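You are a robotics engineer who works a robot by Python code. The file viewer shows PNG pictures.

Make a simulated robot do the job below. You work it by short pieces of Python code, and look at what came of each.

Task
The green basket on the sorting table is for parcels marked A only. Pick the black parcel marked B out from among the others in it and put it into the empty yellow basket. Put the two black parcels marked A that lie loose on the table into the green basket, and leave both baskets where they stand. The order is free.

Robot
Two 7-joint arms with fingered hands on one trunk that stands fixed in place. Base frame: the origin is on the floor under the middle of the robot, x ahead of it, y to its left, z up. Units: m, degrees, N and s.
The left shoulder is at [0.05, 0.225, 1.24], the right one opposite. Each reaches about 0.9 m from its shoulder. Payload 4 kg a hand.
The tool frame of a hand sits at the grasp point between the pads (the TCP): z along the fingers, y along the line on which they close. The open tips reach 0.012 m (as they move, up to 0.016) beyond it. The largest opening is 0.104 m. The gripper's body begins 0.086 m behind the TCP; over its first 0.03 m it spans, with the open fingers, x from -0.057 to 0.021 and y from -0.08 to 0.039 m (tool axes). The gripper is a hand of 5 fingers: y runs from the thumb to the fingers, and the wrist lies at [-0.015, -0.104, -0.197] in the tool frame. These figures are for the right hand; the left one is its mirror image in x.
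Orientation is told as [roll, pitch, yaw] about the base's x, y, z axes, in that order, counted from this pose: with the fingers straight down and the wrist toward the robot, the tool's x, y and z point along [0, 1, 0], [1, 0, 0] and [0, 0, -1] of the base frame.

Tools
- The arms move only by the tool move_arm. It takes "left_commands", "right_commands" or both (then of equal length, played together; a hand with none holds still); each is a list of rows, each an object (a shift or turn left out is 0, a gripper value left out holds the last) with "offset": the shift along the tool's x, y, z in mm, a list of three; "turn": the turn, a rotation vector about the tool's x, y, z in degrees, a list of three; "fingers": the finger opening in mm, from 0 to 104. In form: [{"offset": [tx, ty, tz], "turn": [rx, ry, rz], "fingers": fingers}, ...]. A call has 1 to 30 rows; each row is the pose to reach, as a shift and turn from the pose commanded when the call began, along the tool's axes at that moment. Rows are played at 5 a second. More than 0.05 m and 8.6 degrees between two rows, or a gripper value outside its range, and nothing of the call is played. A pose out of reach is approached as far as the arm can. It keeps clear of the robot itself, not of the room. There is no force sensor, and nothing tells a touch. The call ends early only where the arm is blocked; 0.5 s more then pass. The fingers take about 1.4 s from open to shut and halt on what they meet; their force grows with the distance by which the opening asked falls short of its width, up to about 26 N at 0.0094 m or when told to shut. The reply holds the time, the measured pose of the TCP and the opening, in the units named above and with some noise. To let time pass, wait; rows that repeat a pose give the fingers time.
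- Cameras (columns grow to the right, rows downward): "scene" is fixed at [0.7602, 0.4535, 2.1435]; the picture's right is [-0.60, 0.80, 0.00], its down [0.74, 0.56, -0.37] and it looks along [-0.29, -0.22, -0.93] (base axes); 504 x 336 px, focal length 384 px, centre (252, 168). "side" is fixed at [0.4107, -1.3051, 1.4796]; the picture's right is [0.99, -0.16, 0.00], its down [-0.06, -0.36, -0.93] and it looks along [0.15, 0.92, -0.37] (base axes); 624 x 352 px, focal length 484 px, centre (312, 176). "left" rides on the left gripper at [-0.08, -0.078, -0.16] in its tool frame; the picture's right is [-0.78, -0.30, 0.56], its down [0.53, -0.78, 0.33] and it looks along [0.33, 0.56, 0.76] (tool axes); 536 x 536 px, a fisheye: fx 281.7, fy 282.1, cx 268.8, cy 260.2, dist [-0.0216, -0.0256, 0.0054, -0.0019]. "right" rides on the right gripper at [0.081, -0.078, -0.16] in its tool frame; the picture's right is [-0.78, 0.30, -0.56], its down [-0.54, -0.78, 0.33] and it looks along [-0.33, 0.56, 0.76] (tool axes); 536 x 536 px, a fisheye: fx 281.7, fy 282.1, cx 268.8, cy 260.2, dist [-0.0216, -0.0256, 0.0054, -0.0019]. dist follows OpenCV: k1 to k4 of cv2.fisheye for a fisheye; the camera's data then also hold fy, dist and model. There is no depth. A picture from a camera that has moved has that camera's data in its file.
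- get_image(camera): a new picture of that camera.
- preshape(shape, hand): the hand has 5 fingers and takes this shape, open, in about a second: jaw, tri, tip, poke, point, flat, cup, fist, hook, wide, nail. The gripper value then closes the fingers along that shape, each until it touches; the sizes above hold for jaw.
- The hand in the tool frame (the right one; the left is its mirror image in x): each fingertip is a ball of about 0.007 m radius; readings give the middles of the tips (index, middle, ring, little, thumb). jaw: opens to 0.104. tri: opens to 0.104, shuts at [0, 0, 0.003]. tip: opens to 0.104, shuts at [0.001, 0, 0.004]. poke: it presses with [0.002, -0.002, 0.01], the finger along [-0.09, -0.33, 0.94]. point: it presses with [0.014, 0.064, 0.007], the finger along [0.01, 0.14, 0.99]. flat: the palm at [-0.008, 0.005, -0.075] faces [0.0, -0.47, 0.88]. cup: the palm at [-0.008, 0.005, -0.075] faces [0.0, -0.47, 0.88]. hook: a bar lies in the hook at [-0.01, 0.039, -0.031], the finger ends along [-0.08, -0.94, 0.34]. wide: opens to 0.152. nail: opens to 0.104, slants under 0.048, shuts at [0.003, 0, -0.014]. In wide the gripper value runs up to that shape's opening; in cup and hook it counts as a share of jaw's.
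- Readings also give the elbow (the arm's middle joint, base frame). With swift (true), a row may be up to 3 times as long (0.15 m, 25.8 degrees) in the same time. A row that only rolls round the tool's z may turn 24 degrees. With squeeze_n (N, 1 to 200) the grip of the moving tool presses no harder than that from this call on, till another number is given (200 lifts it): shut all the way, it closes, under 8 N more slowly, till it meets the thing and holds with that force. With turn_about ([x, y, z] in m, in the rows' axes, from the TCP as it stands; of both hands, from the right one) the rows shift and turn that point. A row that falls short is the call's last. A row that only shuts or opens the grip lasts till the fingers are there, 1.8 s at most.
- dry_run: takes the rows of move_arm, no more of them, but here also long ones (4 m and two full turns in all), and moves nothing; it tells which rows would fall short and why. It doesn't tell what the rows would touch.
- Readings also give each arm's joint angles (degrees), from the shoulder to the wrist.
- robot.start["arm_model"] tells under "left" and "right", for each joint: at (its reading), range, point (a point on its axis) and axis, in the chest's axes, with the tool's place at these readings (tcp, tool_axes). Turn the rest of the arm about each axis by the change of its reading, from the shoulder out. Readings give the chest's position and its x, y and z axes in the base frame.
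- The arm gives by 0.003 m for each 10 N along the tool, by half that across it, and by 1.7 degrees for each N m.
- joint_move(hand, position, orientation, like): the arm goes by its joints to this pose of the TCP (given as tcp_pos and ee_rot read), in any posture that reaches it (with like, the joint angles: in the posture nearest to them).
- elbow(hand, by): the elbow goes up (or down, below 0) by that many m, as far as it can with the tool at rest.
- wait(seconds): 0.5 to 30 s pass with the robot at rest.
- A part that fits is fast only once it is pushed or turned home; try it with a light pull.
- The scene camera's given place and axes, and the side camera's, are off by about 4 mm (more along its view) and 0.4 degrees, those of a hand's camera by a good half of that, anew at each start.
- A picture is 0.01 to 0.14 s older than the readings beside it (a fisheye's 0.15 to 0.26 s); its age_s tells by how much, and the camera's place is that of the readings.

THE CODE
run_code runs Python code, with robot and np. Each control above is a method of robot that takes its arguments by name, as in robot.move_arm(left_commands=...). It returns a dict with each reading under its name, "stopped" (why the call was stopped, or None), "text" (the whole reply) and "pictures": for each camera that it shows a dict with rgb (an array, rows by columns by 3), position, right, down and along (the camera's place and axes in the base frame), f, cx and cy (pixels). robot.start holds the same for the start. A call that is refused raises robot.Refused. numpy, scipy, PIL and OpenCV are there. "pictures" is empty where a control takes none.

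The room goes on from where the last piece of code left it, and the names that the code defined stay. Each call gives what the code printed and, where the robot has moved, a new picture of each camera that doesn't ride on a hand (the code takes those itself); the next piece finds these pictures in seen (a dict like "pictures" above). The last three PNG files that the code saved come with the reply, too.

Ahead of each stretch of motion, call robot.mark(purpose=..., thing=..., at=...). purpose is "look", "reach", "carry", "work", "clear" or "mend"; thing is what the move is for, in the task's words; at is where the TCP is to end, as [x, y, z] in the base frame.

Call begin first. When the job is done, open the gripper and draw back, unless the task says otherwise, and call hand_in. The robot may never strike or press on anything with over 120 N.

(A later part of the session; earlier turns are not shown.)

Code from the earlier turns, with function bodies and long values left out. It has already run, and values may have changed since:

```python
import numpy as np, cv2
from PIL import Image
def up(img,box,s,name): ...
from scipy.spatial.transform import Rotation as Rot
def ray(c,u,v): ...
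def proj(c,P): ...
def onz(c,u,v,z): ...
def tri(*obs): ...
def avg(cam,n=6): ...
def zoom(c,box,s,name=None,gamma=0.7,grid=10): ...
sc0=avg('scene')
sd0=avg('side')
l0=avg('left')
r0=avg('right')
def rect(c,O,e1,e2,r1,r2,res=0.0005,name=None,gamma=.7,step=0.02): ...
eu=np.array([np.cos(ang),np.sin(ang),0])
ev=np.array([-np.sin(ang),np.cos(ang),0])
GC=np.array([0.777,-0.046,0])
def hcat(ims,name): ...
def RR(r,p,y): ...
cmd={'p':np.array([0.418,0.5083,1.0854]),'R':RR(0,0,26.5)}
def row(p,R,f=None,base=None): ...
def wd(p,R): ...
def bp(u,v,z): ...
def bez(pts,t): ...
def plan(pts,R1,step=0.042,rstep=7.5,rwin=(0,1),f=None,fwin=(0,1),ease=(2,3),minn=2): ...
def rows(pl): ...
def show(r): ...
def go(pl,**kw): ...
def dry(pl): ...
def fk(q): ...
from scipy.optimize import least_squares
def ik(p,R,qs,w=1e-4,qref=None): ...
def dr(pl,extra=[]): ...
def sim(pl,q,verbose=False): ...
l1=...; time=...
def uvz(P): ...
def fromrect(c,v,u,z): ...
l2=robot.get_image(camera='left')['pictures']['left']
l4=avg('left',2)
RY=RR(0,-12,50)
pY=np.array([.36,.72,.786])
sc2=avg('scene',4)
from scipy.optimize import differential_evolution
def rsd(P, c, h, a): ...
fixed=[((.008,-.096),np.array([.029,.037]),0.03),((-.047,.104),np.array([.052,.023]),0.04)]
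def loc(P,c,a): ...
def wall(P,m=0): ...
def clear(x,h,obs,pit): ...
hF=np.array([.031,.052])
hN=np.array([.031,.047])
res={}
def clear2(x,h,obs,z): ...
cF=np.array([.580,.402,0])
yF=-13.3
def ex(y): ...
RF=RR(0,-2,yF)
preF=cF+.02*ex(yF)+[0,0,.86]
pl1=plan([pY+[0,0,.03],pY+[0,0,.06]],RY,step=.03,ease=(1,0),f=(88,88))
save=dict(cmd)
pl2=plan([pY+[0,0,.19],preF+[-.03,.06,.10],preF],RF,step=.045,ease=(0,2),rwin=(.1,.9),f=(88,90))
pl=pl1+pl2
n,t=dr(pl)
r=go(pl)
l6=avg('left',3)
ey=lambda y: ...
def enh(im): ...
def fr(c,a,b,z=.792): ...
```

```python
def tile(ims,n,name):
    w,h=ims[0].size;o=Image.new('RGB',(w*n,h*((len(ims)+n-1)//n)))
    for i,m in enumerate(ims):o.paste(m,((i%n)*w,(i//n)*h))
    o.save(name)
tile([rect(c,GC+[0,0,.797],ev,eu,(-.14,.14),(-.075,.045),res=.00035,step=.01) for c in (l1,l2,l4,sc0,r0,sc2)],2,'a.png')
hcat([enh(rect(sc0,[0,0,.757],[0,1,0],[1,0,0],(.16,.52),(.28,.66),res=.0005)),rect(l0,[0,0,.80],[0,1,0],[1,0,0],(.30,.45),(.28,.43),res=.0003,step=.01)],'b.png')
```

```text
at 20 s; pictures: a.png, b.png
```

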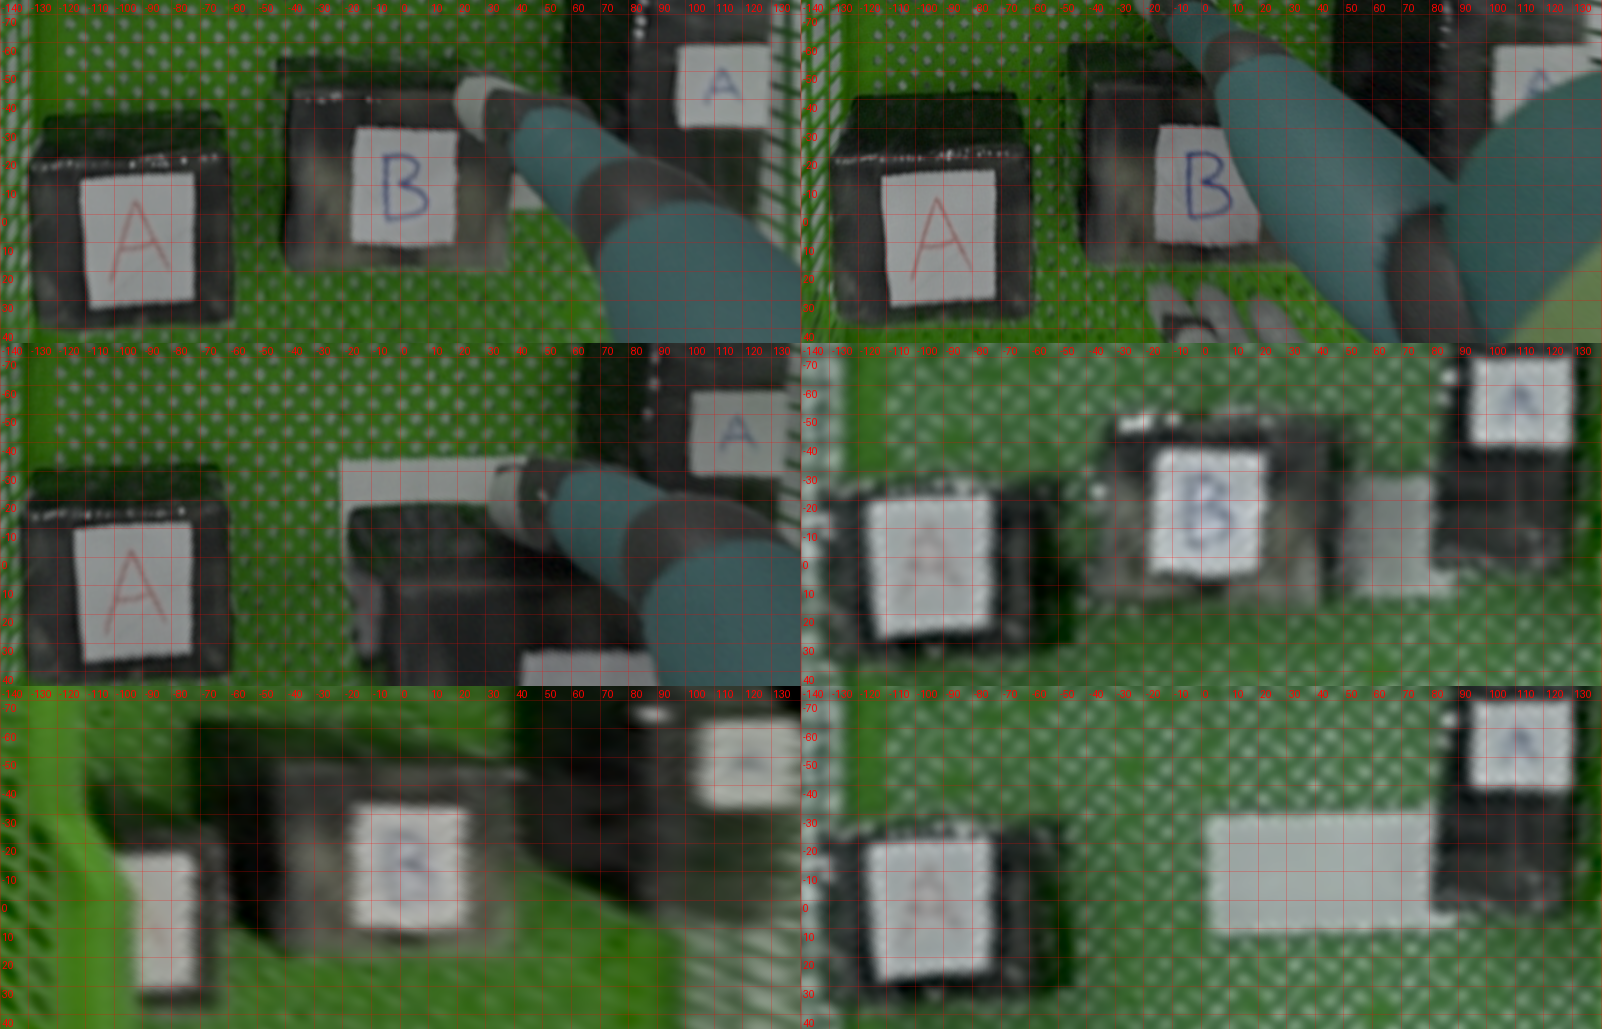

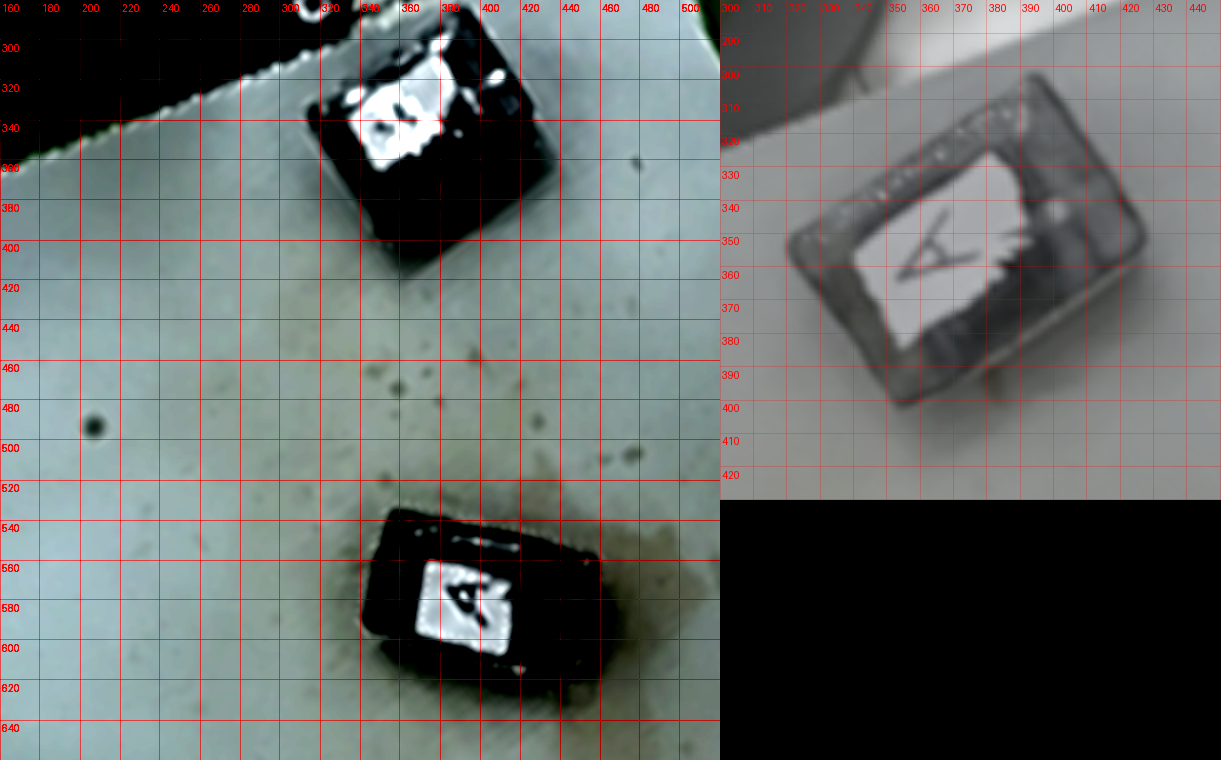

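```python
cams=dict(l0=l0,l1=l1,l2=l2,l4=l4,l6=l6,sc=sc0,r0=r0,sd=sd0)
grp=dict(l0='L',l1='L',l2='L',l4='L',l6='L',sc='S',r0='R',sd='D')
OB=[]
def g(cam,name,X,Y,ox,oy): # from the tiled picture
    v=-.14+(X-ox)*.00035;u=-.075+(Y-oy)*.00035;OB.append((cam,name,proj(cams[cam],bp(u,v,.797))))
for cam,ox,oy,pts in [('l1',0,0,dict(a1=(80,178),a2=(194,172),a3=(194,301),a4=(90,309),b1=(356,127),b2=(459,129),b3=(456,246),b4=(351,243),c1=(678,44),c4=(676,127))),
 ('l2',801,0,dict(a1=(881,176),a2=(995,170),a3=(995,299),a4=(891,307),b1=(1159,124),b4=(1154,242),c1=(1494,45))),
 ('l4',0,343,dict(a1=(73,529),a2=(191,523),a3=(191,654),a4=(83,662),c1=(691,391),c4=(689,474),s1=(340,459))),
 ('sc',801,343,dict(a1=(866,501),a2=(991,495),a3=(991,629),a4=(877,638),b1=(1155,449),b2=(1267,452),b3=(1263,576),b4=(1150,573),c1=(1472,358),c4=(1470,445),s1=(1209,472))),
 ('r0',0,686,dict(a2=(194,852),a3=(194,987),b1=(353,804),b2=(467,807),b3=(464,931),b4=(350,928),c1=(702,718),c4=(699,805)))]:
    for n,(X,Y) in pts.items():g(cam,n,X,Y,ox,oy)
def h(cam,name,y,x,z=.757):OB.append((cam,name,proj(cams[cam],[x/1000,y/1000,z])))
for cam,pts in dict(l6=dict(t1=(212.5,502),t2=(472.5,513.3),t3=(426,498.5),t4=(358.7,483),t5=(379.3,489),t6=(352.5,526.5),f1=(377.5,583),f2=(371.5,620),f3=(419.5,632.5)),
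  l0=dict(t1=(212,495.3),t2=(478.5,508),t3=(431,492.3),t4=(361.5,476),t5=(383,482.7),t6=(355.5,520.7),f1=(377,580),f2=(371.5,616.5),f3=(420.5,628.5)),
  sc=dict(t1=(207,493.3),t2=(476.7,507.5),t3=(428.7,491),t4=(359,474.7),t5=(379.7,481),t6=(352.7,520),f1=(373.5,560.5),f2=(368,596.5),f3=(414,608))).items():
    for n,(y,x) in pts.items():h(cam,n,y,x)
OB+= [('sd','t1',np.array([266.7,213.4])),('sd','f2',np.array([291,184.3])),('sd','f1',np.array([282,184.6])),('sd','f3',np.array([293.3,179.4]))]
# near A label corners
for n,a,b in (('n1',(357,340),(293.3,201.3)),('n2',(384.5,354.5),(293.2,209.7))):
    OB.append(('l0',n,proj(l0,[a[0]/1000,a[1]/1000,.8])));OB.append(('sc',n,np.array(b)))
def adj(c,d):
    M=np.stack([c['right'],c['down'],c['along']],1);M2=M@Rot.from_rotvec(np.radians(d[3:])).as_matrix()
    o=dict(c);o['position']=c['position']+M@d[:3]/1000;o['right'],o['down'],o['along']=M2.T;return o
names=sorted({n for _,n,_ in OB});G='LSRD';hc=['l0','l1','l2','l4','l6']
P0=np.array([tri(*[(cams[c],*uv) for c,n,uv in OB if n==m])[0] for m in names])
sig=dict(L=np.array([2.4]*3+[.24]*3),R=np.array([2.4]*3+[.24]*3),S=np.array([4,4,8,.4,.4,.4]),D=np.array([4,4,8,.4,.4,.4]))
def unpack(x):
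    D={k:x[6*i:6*i+6] for i,k in enumerate(G)};E={k:x[24+6*i:30+6*i] for i,k in enumerate(hc)};return D,E,x[54:].reshape(-1,3)/1000
def F(x):
    D,E,P=unpack(x);C={k:adj(c,D[grp[k]]+E.get(k,0)) for k,c in cams.items()}
    o=[(proj(C[c],P[names.index(n)])-uv)/(.5 if c!='sc' else .35) for c,n,uv in OB]
    o+=[D[k]/sig[k] for k in G]+[E[k]/np.array([.5]*3+[.08]*3) for k in hc]
    tz=np.array([P[i,2] for i,n in enumerate(names) if n[0]=='t']);o.append((tz-tz.mean())/.0002)
    return np.concatenate(o)
s=least_squares(F,np.r_[np.zeros(54),P0.ravel()*1000],loss='soft_l1')
D,E,P=unpack(s.x);print(np.sqrt(np.mean(s.fun**2)));print({k:v.round(2) for k,v in D.items()})
cov=np.sqrt(np.diag(np.linalg.inv(s.jac.T@s.jac)))[54:].reshape(-1,3)
for n,p,c in zip(names,P,cov):print(n,p.round(4),uvz(p),c.round(1))
```

```text
0.698033656646841
{'L': array([ 1.82, -0.26, -3.63,  0.04,  0.07, -0.02]), 'S': array([-1.04,  0.95,  1.42, -0.17, -0.18, -0.06]), 'R': array([ 0.54,  0.55,  1.33, -0.22,  0.09,  0.08]), 'D': array([ 0.14,  0.26, -0.76, -0.03,  0.04, -0.  ])}
a1 [ 0.7393 -0.1569  0.7934] [-0.0118 -0.1165  0.7934] [2.6 1.9 3.8]
a2 [ 0.7466 -0.1159  0.7932] [-0.0139 -0.0749  0.7932] [2.5 1.8 3.6]
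a3 [ 0.7922 -0.1264  0.7933] [ 0.0329 -0.075   0.7933] [2.6 1.8 3.6]
a4 [ 0.7865 -0.1641  0.7933] [ 0.0358 -0.1129  0.7933] [2.6 1.9 3.6]
b1 [ 0.7437 -0.0544  0.7933] [-0.0306 -0.0157  0.7933] [2.4 1.9 3.5]
b2 [ 0.7536 -0.0179  0.7923] [-0.0291  0.0222  0.7923] [2.4 1.9 3.6]
b3 [ 0.7954 -0.0286  0.792 ] [0.014  0.0211 0.792 ] [2.5 1.9 3.6]
b4 [ 0.7852 -0.0658  0.7929] [ 0.0124 -0.0174  0.7929] [2.5 1.9 3.5]
c1 [0.7377 0.0623 0.7995] [-0.0626  0.0966  0.7995] [2.3 2.  3.4]
c4 [0.7663 0.0553 0.7989] [-0.0332  0.0963  0.7989] [2.4 2.1 3.5]
f1 [0.5713 0.3739 0.7803] [-0.2949  0.3629  0.7803] [2.1 1.9 4.5]
f2 [0.6057 0.3685 0.78  ] [-0.2602  0.3653  0.78  ] [2.2 1.9 4.2]
f3 [0.6174 0.4131 0.7797] [-0.2588  0.4114  0.7797] [2.2 2.  4.2]
n1 [0.3559 0.3332 0.7874] [-0.4956  0.2747  0.7874] [2.  2.2 9.2]
n2 [0.3845 0.35   0.7971] [-0.4715  0.2975  0.7971] [1.8 2.  7.5]
s1 [ 0.7555 -0.0529  0.753 ] [-0.0194 -0.0116  0.753 ] [2.5 1.9 4.1]
t1 [0.499  0.2026 0.7454] [-0.3268  0.1797  0.7454] [1.9 1.9 4. ]
t2 [0.5114 0.4759 0.7454] [-0.3762  0.4488  0.7454] [2.  2.1 4. ]
t3 [0.4956 0.4271 0.7454] [-0.3806  0.3977  0.7454] [1.9 2.  4. ]
t4 [0.4792 0.3563 0.7454] [-0.3807  0.325   0.7454] [1.9 1.8 4. ]
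t5 [0.4856 0.378  0.7454] [-0.3793  0.3476  0.7454] [1.9 1.9 4. ]
t6 [0.5249 0.3499 0.7454] [-0.3346  0.329   0.7454] [1.9 1.8 4. ]
at 20 s; pictures: none, as the robot has not moved
```

```python
DL=D['L'].copy();DS=D['S'].copy()
A=lambda c:adj(c,DL)
hcat([rect(c,cF+[0,0,.780],ex(yF),ey(yF),(-.08,.08),(-.07,.07),res=.0003,step=.01) for c in (A(l6),adj(sc0,DS))],'b.png')
hcat([rect(A(c),GC+[0,0,z],ev,eu,(-.17,.17),(-.15,.07),res=.00045,step=.01) for c,z in ((l2,.753),(l1,.753))],'a.png')
# rim: the same edge in several views
ims=[rect(A(c),GC+[0,0,.833],ev,eu,(-.17,.1),(-.16,-.08),res=.0004,step=.01) for c in (l1,l2,l4)]+[rect(adj(sc2,DS),GC+[0,0,.833],ev,eu,(-.17,.1),(-.16,-.08),res=.0004,step=.01)]
tile(ims,2,'c.png')
Rm=RR(*r['left_ee_rot']);print([proj(A(l6),np.array(r['left_tcp_pos'])+Rm@np.array(t)).round(1) for t in r['left_fingertips']],[proj(l6,np.array(r['left_tcp_pos'])+Rm@np.array(t)).round(1) for t in r['left_fingertips']])
```

```text
[array([258.4, 254.1]), array([244. , 264.9]), array([225.9, 272.5]), array([202.3, 280. ]), array([297.4, 382.1])] [array([260.9, 253.5]), array([246.2, 264.4]), array([227.8, 272.2]), array([203.8, 279.8]), array([301.2, 383.7])]
at 20 s; pictures: b.png, a.png, c.png
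```

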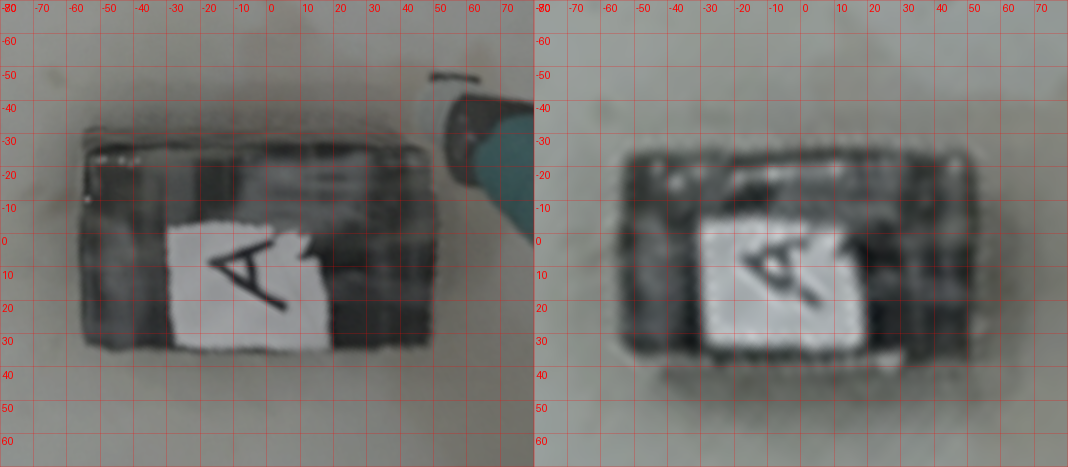

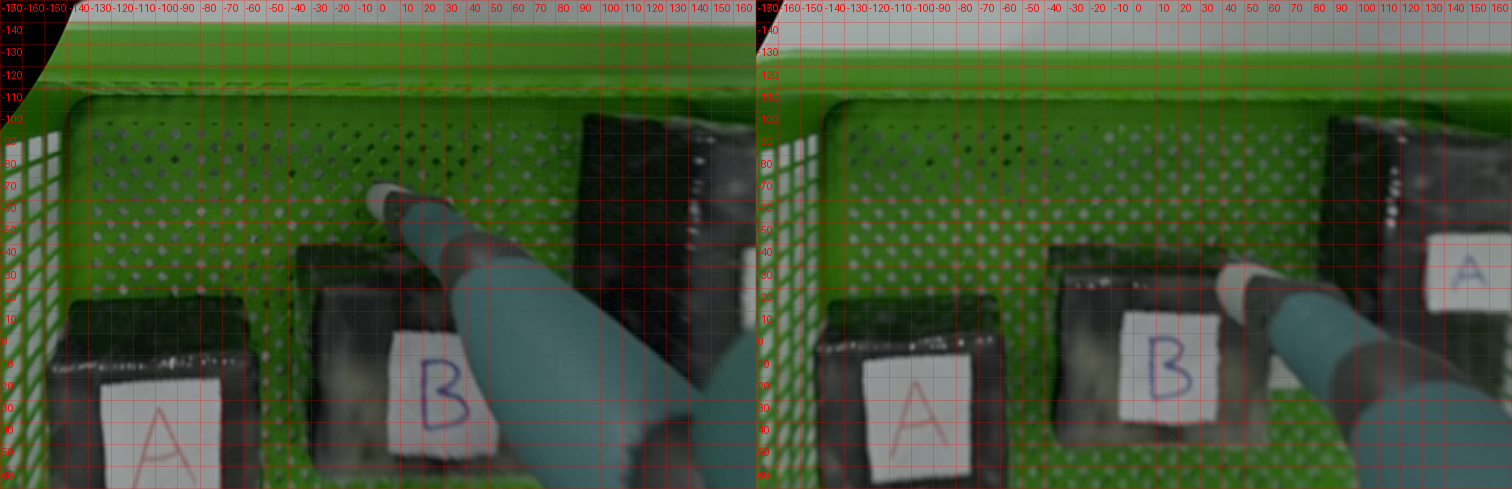

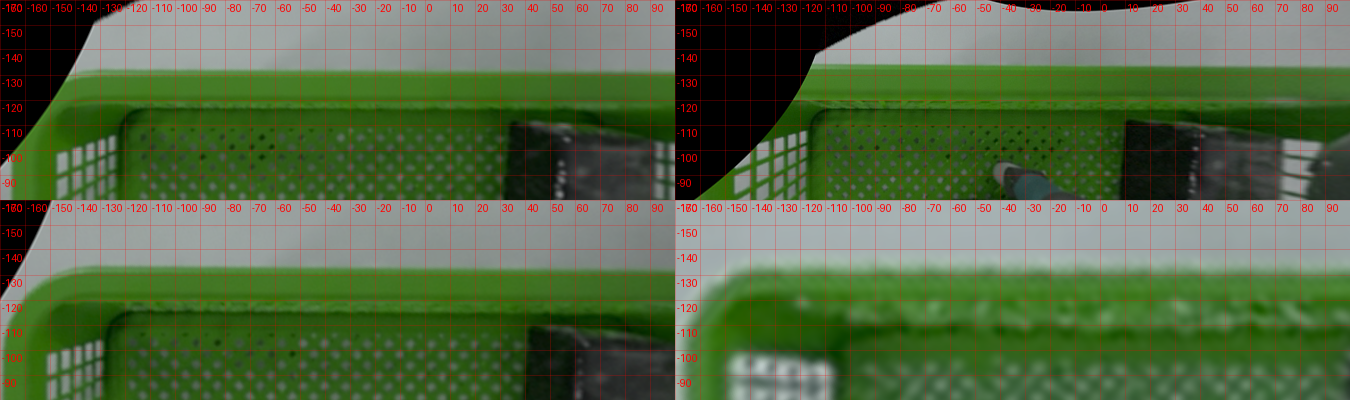

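```python
gF=cF+.017*ex(yF)+.002*ey(yF)+[0,0,.766]
pl=plan([gF+[0,0,.04],gF],RF,step=.032,ease=(1,2))
n,t=dr(pl);print(n,t);assert t.startswith('every')
robot.mark(purpose='reach',thing='loose black parcel marked A (the farther one)',at=gF.round(3).tolist())
r=go(pl)
assert not r['stopped'] and np.linalg.norm(np.array(r['left_tcp_pos'])-gF)<.005
r=go([(cmd['p'],cmd['R'],0)],squeeze_n=18);print(r['left_fingertips'])
time.sleep(.25)
l7=avg('left',2)
zoom(l7,(130,150,536,536),3,'a.png',grid=20)
tp=np.array(r['left_tcp_pos']);tp[2]=0
rect(A(l7),tp+[0,0,.78],ex(yF),ey(yF),(-.1,.06),(-.07,.07),res=.0003,step=.01,name='b.png')
```

```text
5 every row is in reach
None 21.1 [0.5979, 0.4166, 0.7845] [0.4, -5.9, -13.4] 0.0927 [42.1, 60.1, -66.0, 76.4, 68.9, -24.0, 3.9] [0.1848, 0.5154, 1.1051]
Traceback (most recent call last):
  File "code27", line 7, in <module>
    assert not r['stopped'] and np.linalg.norm(np.array(r['left_tcp_pos'])-gF)<.005
           ^^^^^^^^^^^^^^^^^^^^^^^^^^^^^^^^^^^^^^^^^^^^^^^^^^^^^^^^^^^^^^^^^^^^^^^^
AssertionError
at 21 s; pictures: scene, side
```

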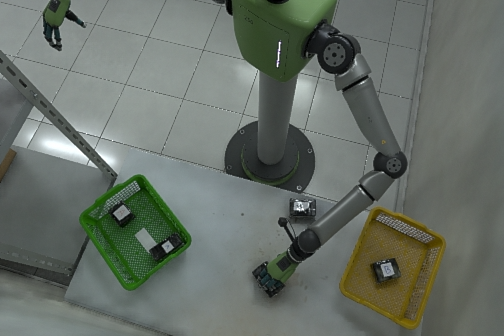

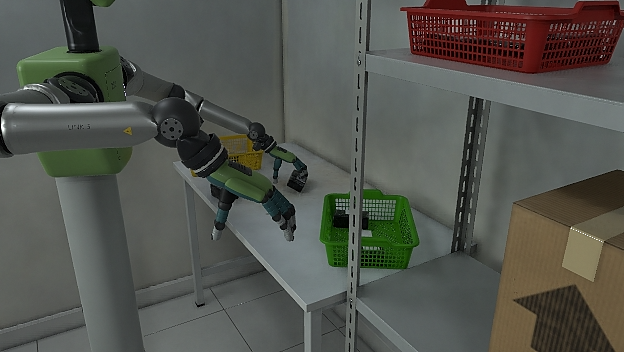

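```python
print(r['text'])
l7=avg('left',2);sd3=avg('side',4);sc3=avg('scene',3)
zoom(l7,(130,150,536,536),3,'a.png',grid=20)
hcat([zoom(sd3,(255,130,325,205),10),zoom(sc3,(240,235,310,310),10)],'b.png')
```

```text
time_s: 21.1
left_tcp_pos: [0.5979, 0.4166, 0.7845]
left_ee_rot: [0.4, -5.9, -13.4]
left_gripper_width: 0.0927
left_shape: jaw
left_fingertips: [[-0.0061, 0.0592, 0.0018], [0.0104, 0.0614, 0.0022], [0.0269, 0.0561, -0.0006], [0.0419, 0.0489, -0.0147], [-0.0002, -0.0523, 0.0032]]
left_joint angles: [42.1, 60.1, -66.0, 76.4, 68.9, -24.0, 3.9]
left_elbow: [0.1848, 0.5154, 1.1051]
right_tcp_pos: [0.4252, -0.5759, 1.0987]
right_ee_rot: [0.0, -0.1, 0.0]
right_gripper_width: 0.1037
right_shape: jaw
right_fingertips: [[0.0061, 0.0578, 0.0028], [-0.0111, 0.0588, 0.0039], [-0.0283, 0.0593, 0.0004], [-0.0419, 0.0568, -0.0193], [-0.0002, -0.059, 0.0026]]
right_joint angles: [56.2, 105.3, -55.3, 101.9, 99.2, -53.1, -0.9]
right_elbow: [-0.0057, -0.5676, 1.2935]
left joints allow a turn about the tool's z of: [0.0, 0.0]
chest position: [0.0, -0.0007, 1.2406]
chest axes: [[1.0, -0.0003, 0.0009], [0.0003, 1.0, 0.0008], [-0.0009, -0.0008, 1.0]]
at 21 s; pictures: a.png, b.png
```

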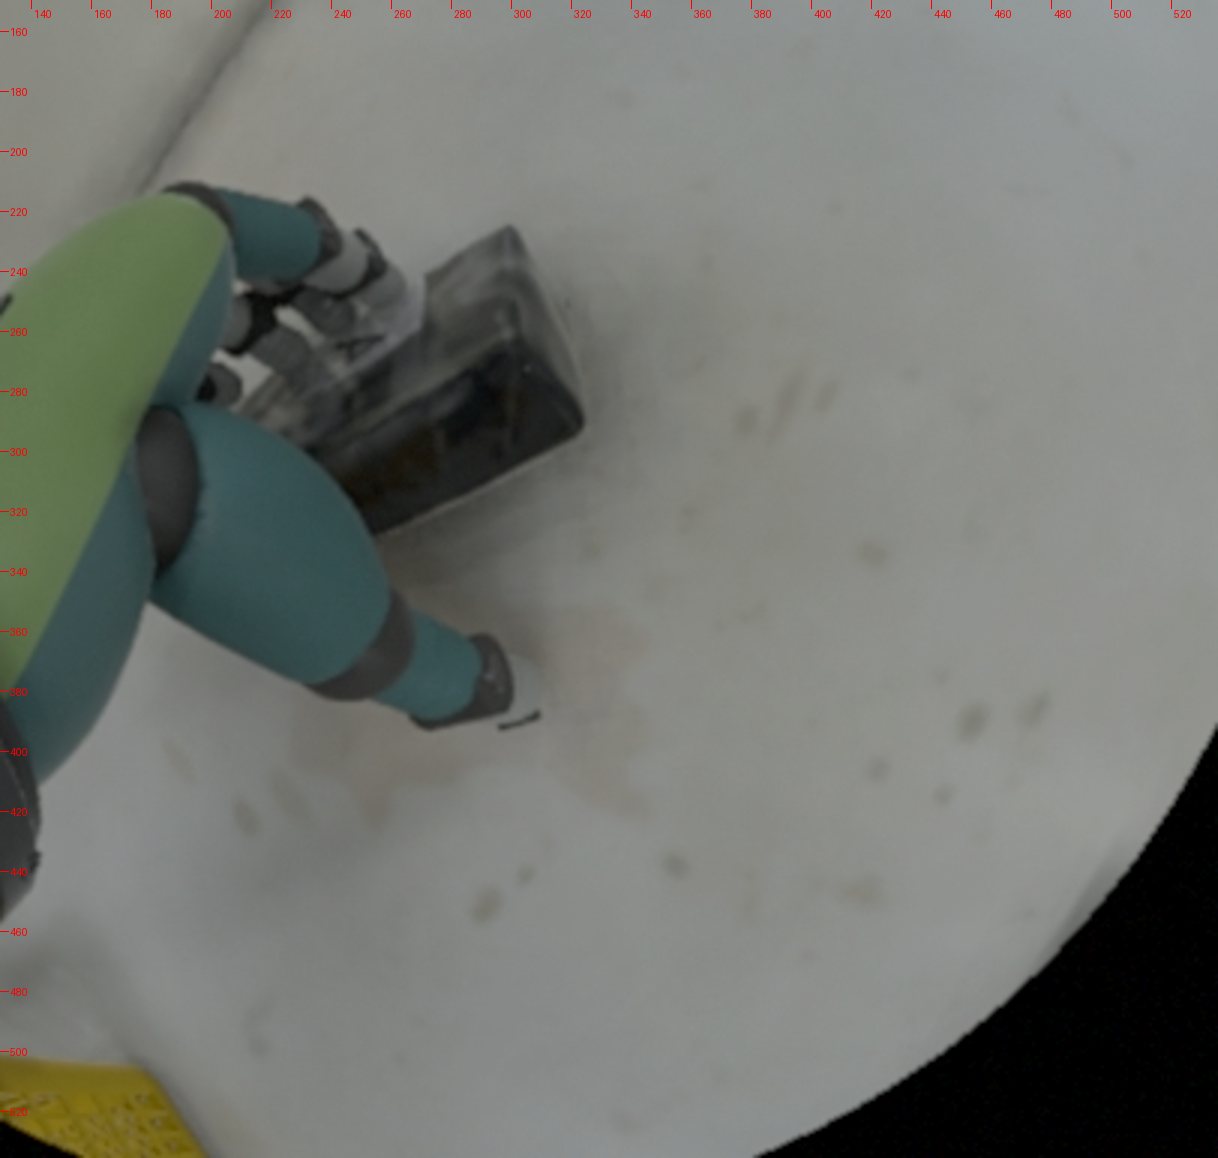

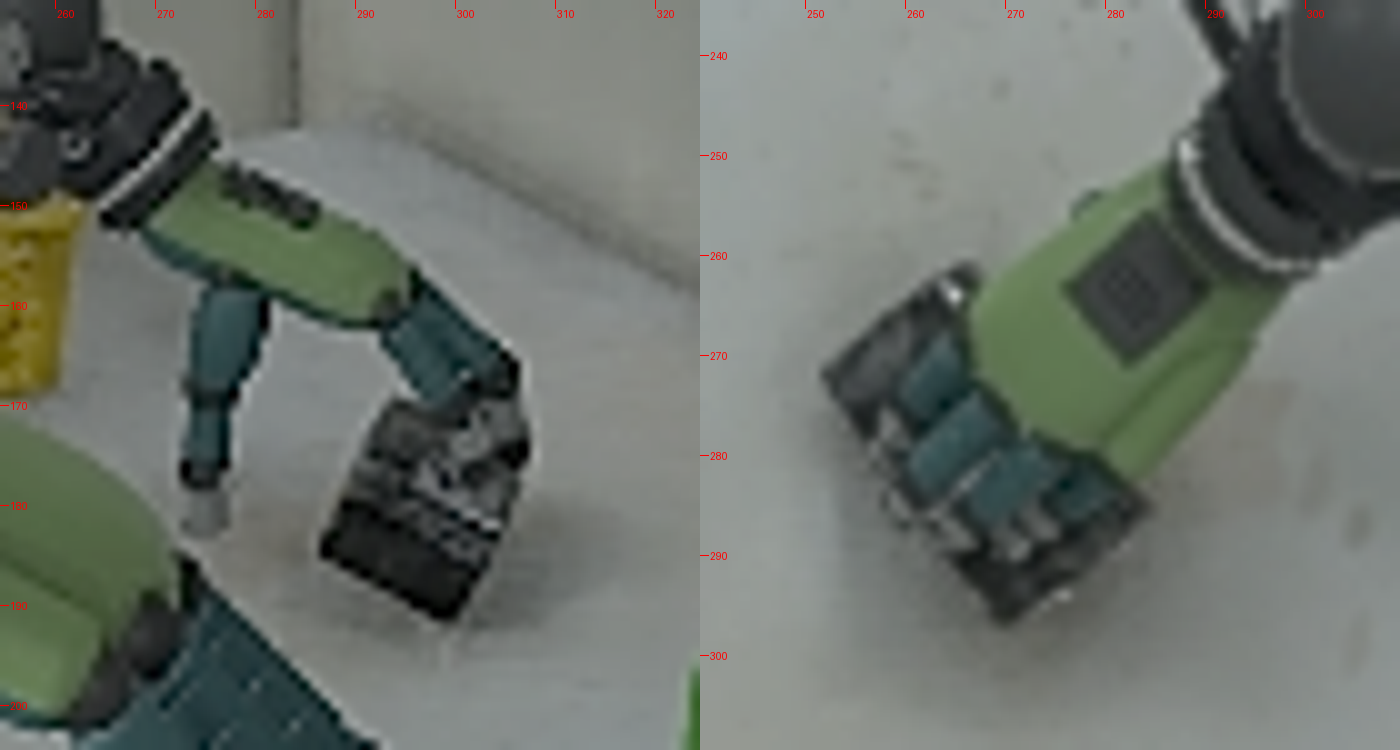

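```python
up1=gF+[0,0,.062]
robot.mark(purpose='mend',thing='loose black parcel marked A (the farther one)',at=up1.round(3).tolist())
pl=[(gF+[0,0,dz],RF,f) for dz,f in ((.007,90),(.015,90),(.024,90),(.035,90),(.049,96),(.062,102))]
r=go(pl);print(r['left_fingertips'])
time.sleep(.4)
l8=avg('left',3);sd3=avg('side',4);sc3=avg('scene',3)
zoom(l8,(130,150,536,536),3,'a.png',grid=20)
hcat([rect(c,cF+[0,0,.780],ex(yF),ey(yF),(-.09,.09),(-.06,.11),res=.0003,step=.01) for c in (A(l8),adj(sc3,DS))],'b.png')
zoom(sd3,(255,130,325,205),10,'c.png')
```

```text
None 22.8 [0.5851, 0.4181, 0.8284] [-0.2, -1.9, -13.3] 0.0962 [45.3, 64.2, -64.6, 83.0, 69.3, -33.6, 6.5] [0.1757, 0.5283, 1.1285]
[[-0.0059, 0.0582, 0.0034], [0.011, 0.0583, 0.004], [0.028, 0.0589, -0.0001], [0.0427, 0.0558, -0.0193], [-0.0002, -0.0593, 0.0022]]
at 23 s; pictures: scene, side, a.png, b.png, c.png
```

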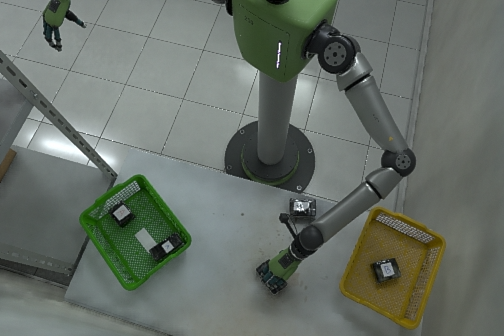

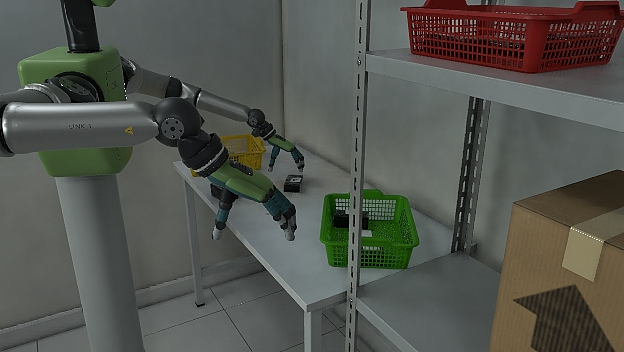

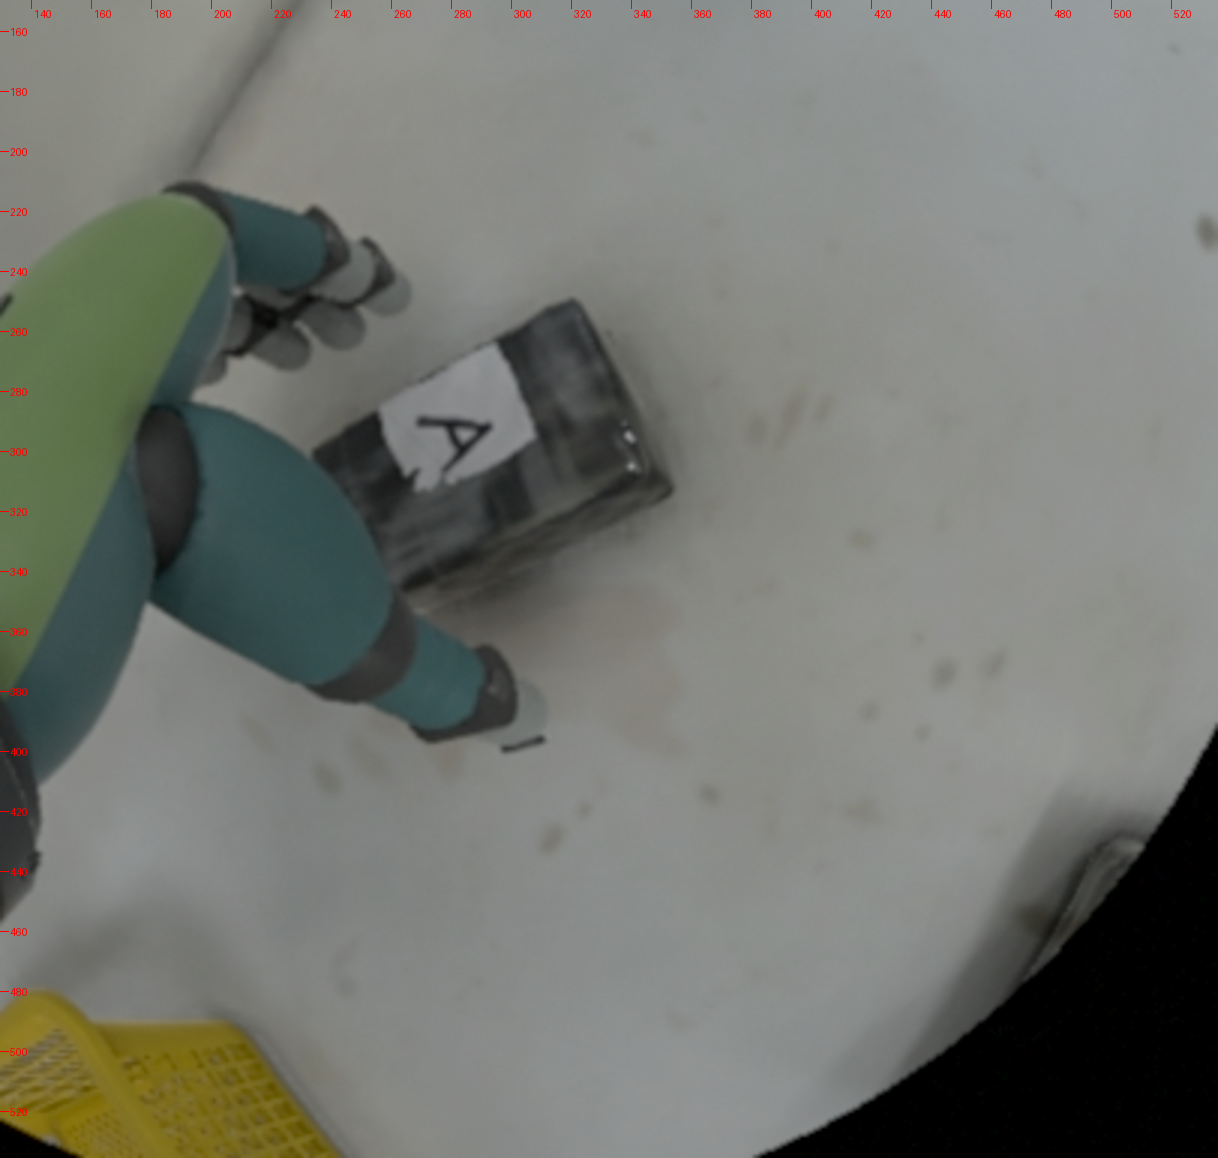

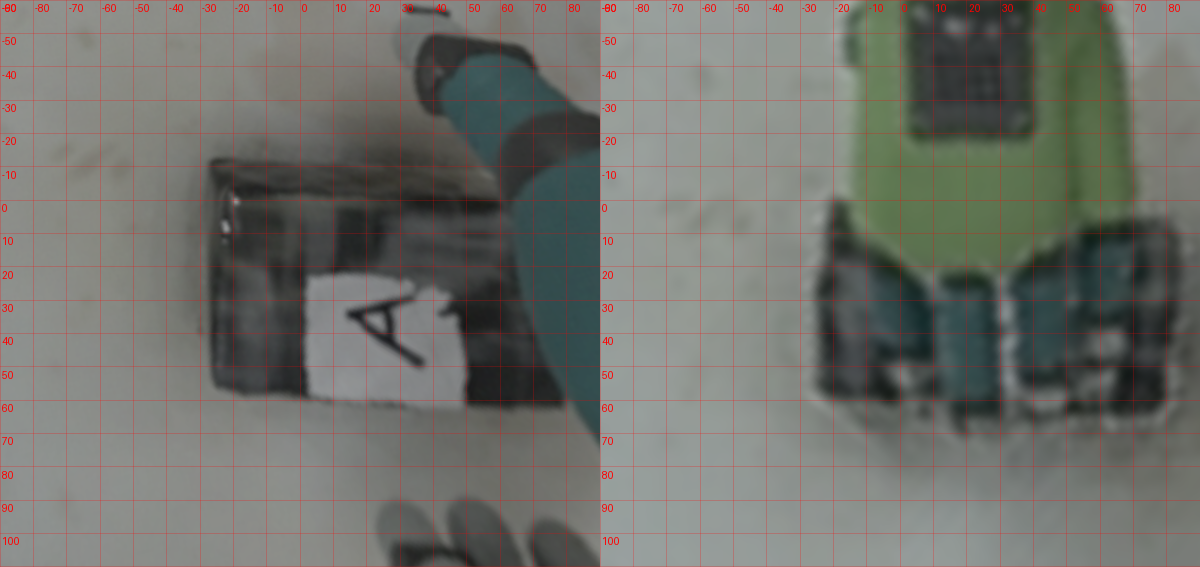

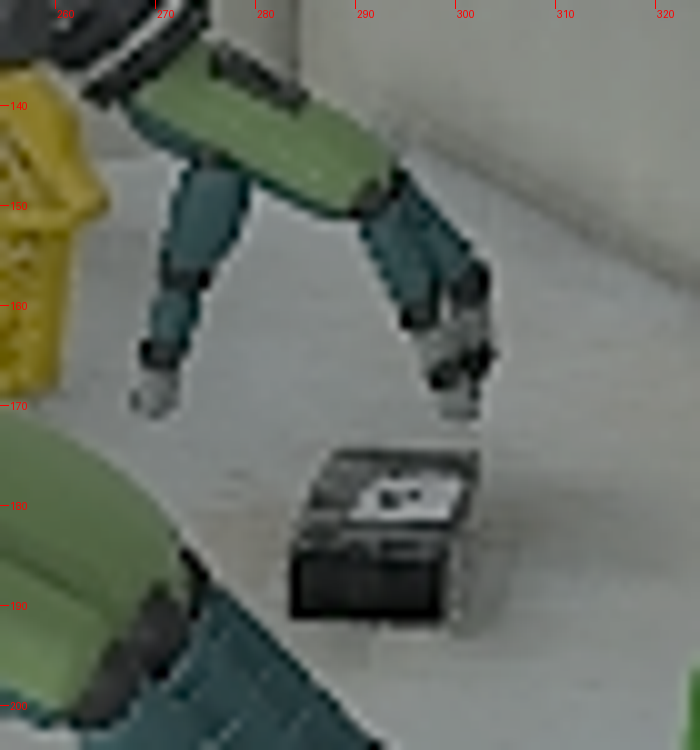

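```python
cF2=cF+.028*ex(yF)+.030*ey(yF);yF2=-15.8;RF=RR(0,-2,yF2)
gF=cF2+.020*ex(yF2)-.002*ey(yF2)+[0,0,.767]
pl=plan([gF+[0,0,.066],gF+[0,0,.06],gF],RF,step=.024,ease=(1,2),rwin=(0,.5),f=(104,104))
for p,_,_ in pl:print((p-gF).round(3))
n,t=dr(pl);print(n,t);assert t.startswith('every')
robot.mark(purpose='mend',thing='loose black parcel marked A (the farther one)',at=gF.round(3).tolist())
r=go(pl)
time.sleep(.2)
l7=avg('left',2)
zoom(l7,(130,150,536,536),3,'a.png',grid=20)
tp=np.array(r['left_tcp_pos']);tp[2]=0
rect(A(l7),tp+[0,0,.78],ex(yF2),ey(yF2),(-.1,.06),(-.07,.07),res=.0003,step=.01,name='b.png')
```

```text
[-0.025 -0.018  0.062]
[-0.008 -0.006  0.06 ]
[-0.001 -0.001  0.042]
[-0.    -0.     0.021]
[-0.    -0.     0.007]
[0. 0. 0.]
6 every row is in reach
None 24.3 [0.6198, 0.4427, 0.766] [0.1, -2.2, -15.9] 0.1012 [45.1, 53.9, -64.4, 62.0, 86.1, -29.6, -19.5] [0.2116, 0.4977, 1.0918]
at 24 s; pictures: scene, side, a.png, b.png
```

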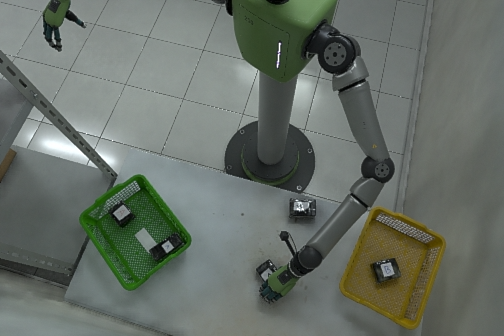

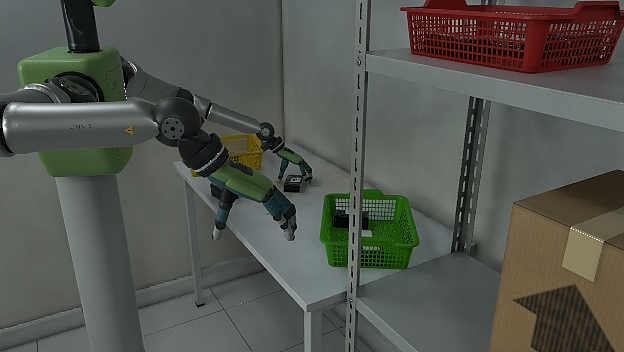

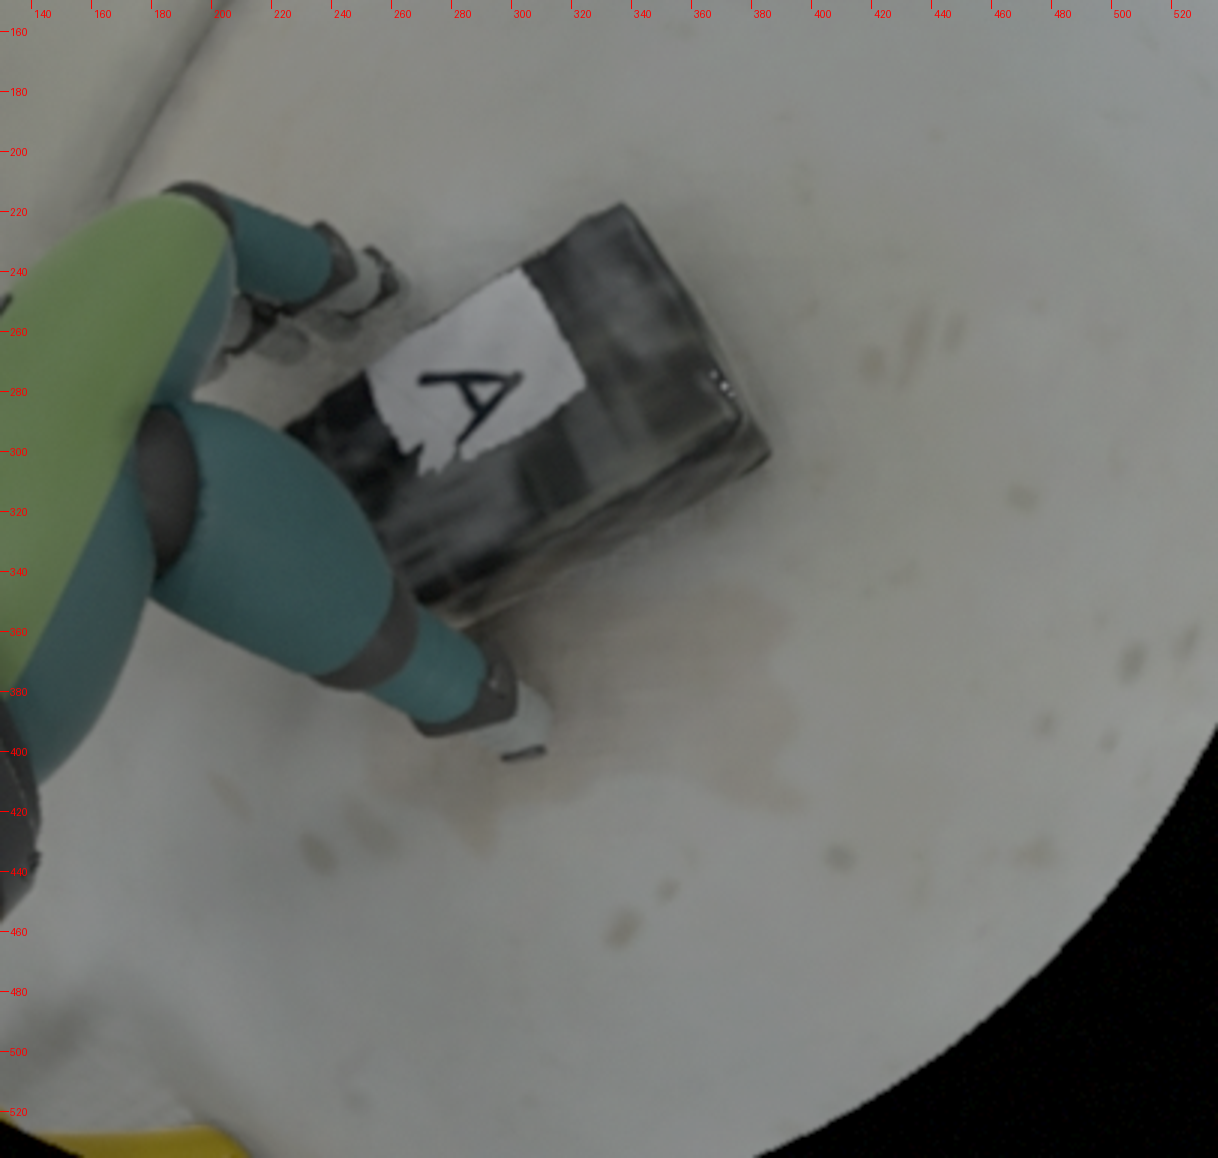

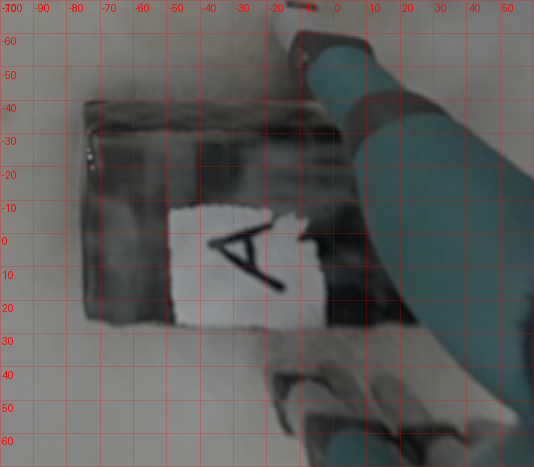

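```python
robot.mark(purpose='reach',thing='loose black parcel marked A (the farther one)',at=gF.round(3).tolist())
r=go([(cmd['p'],cmd['R'],0)],squeeze_n=18);print(r['left_fingertips'])
time.sleep(.25)
l9=avg('left',2)
zoom(l9,(130,150,536,536),3,'a.png',grid=20)
tp=np.array(r['left_tcp_pos']);tp[2]=0
rect(A(l9),tp+[0,0,.78],ex(yF2),ey(yF2),(-.1,.06),(-.07,.07),res=.0003,step=.01,name='b.png')
```

```text
None 26.6 [0.6198, 0.4426, 0.7661] [0.2, -2.2, -15.9] 0.0665 [45.1, 53.9, -64.4, 62.0, 86.1, -29.6, -19.5] [0.2116, 0.4977, 1.0918]
[[-0.006, 0.0442, 0.0066], [0.0104, 0.0403, 0.0054], [0.0276, 0.0412, -0.0002], [0.0422, 0.041, -0.0115], [-0.0013, -0.0345, 0.0031]]
at 27 s; pictures: scene, side, a.png, b.png
```

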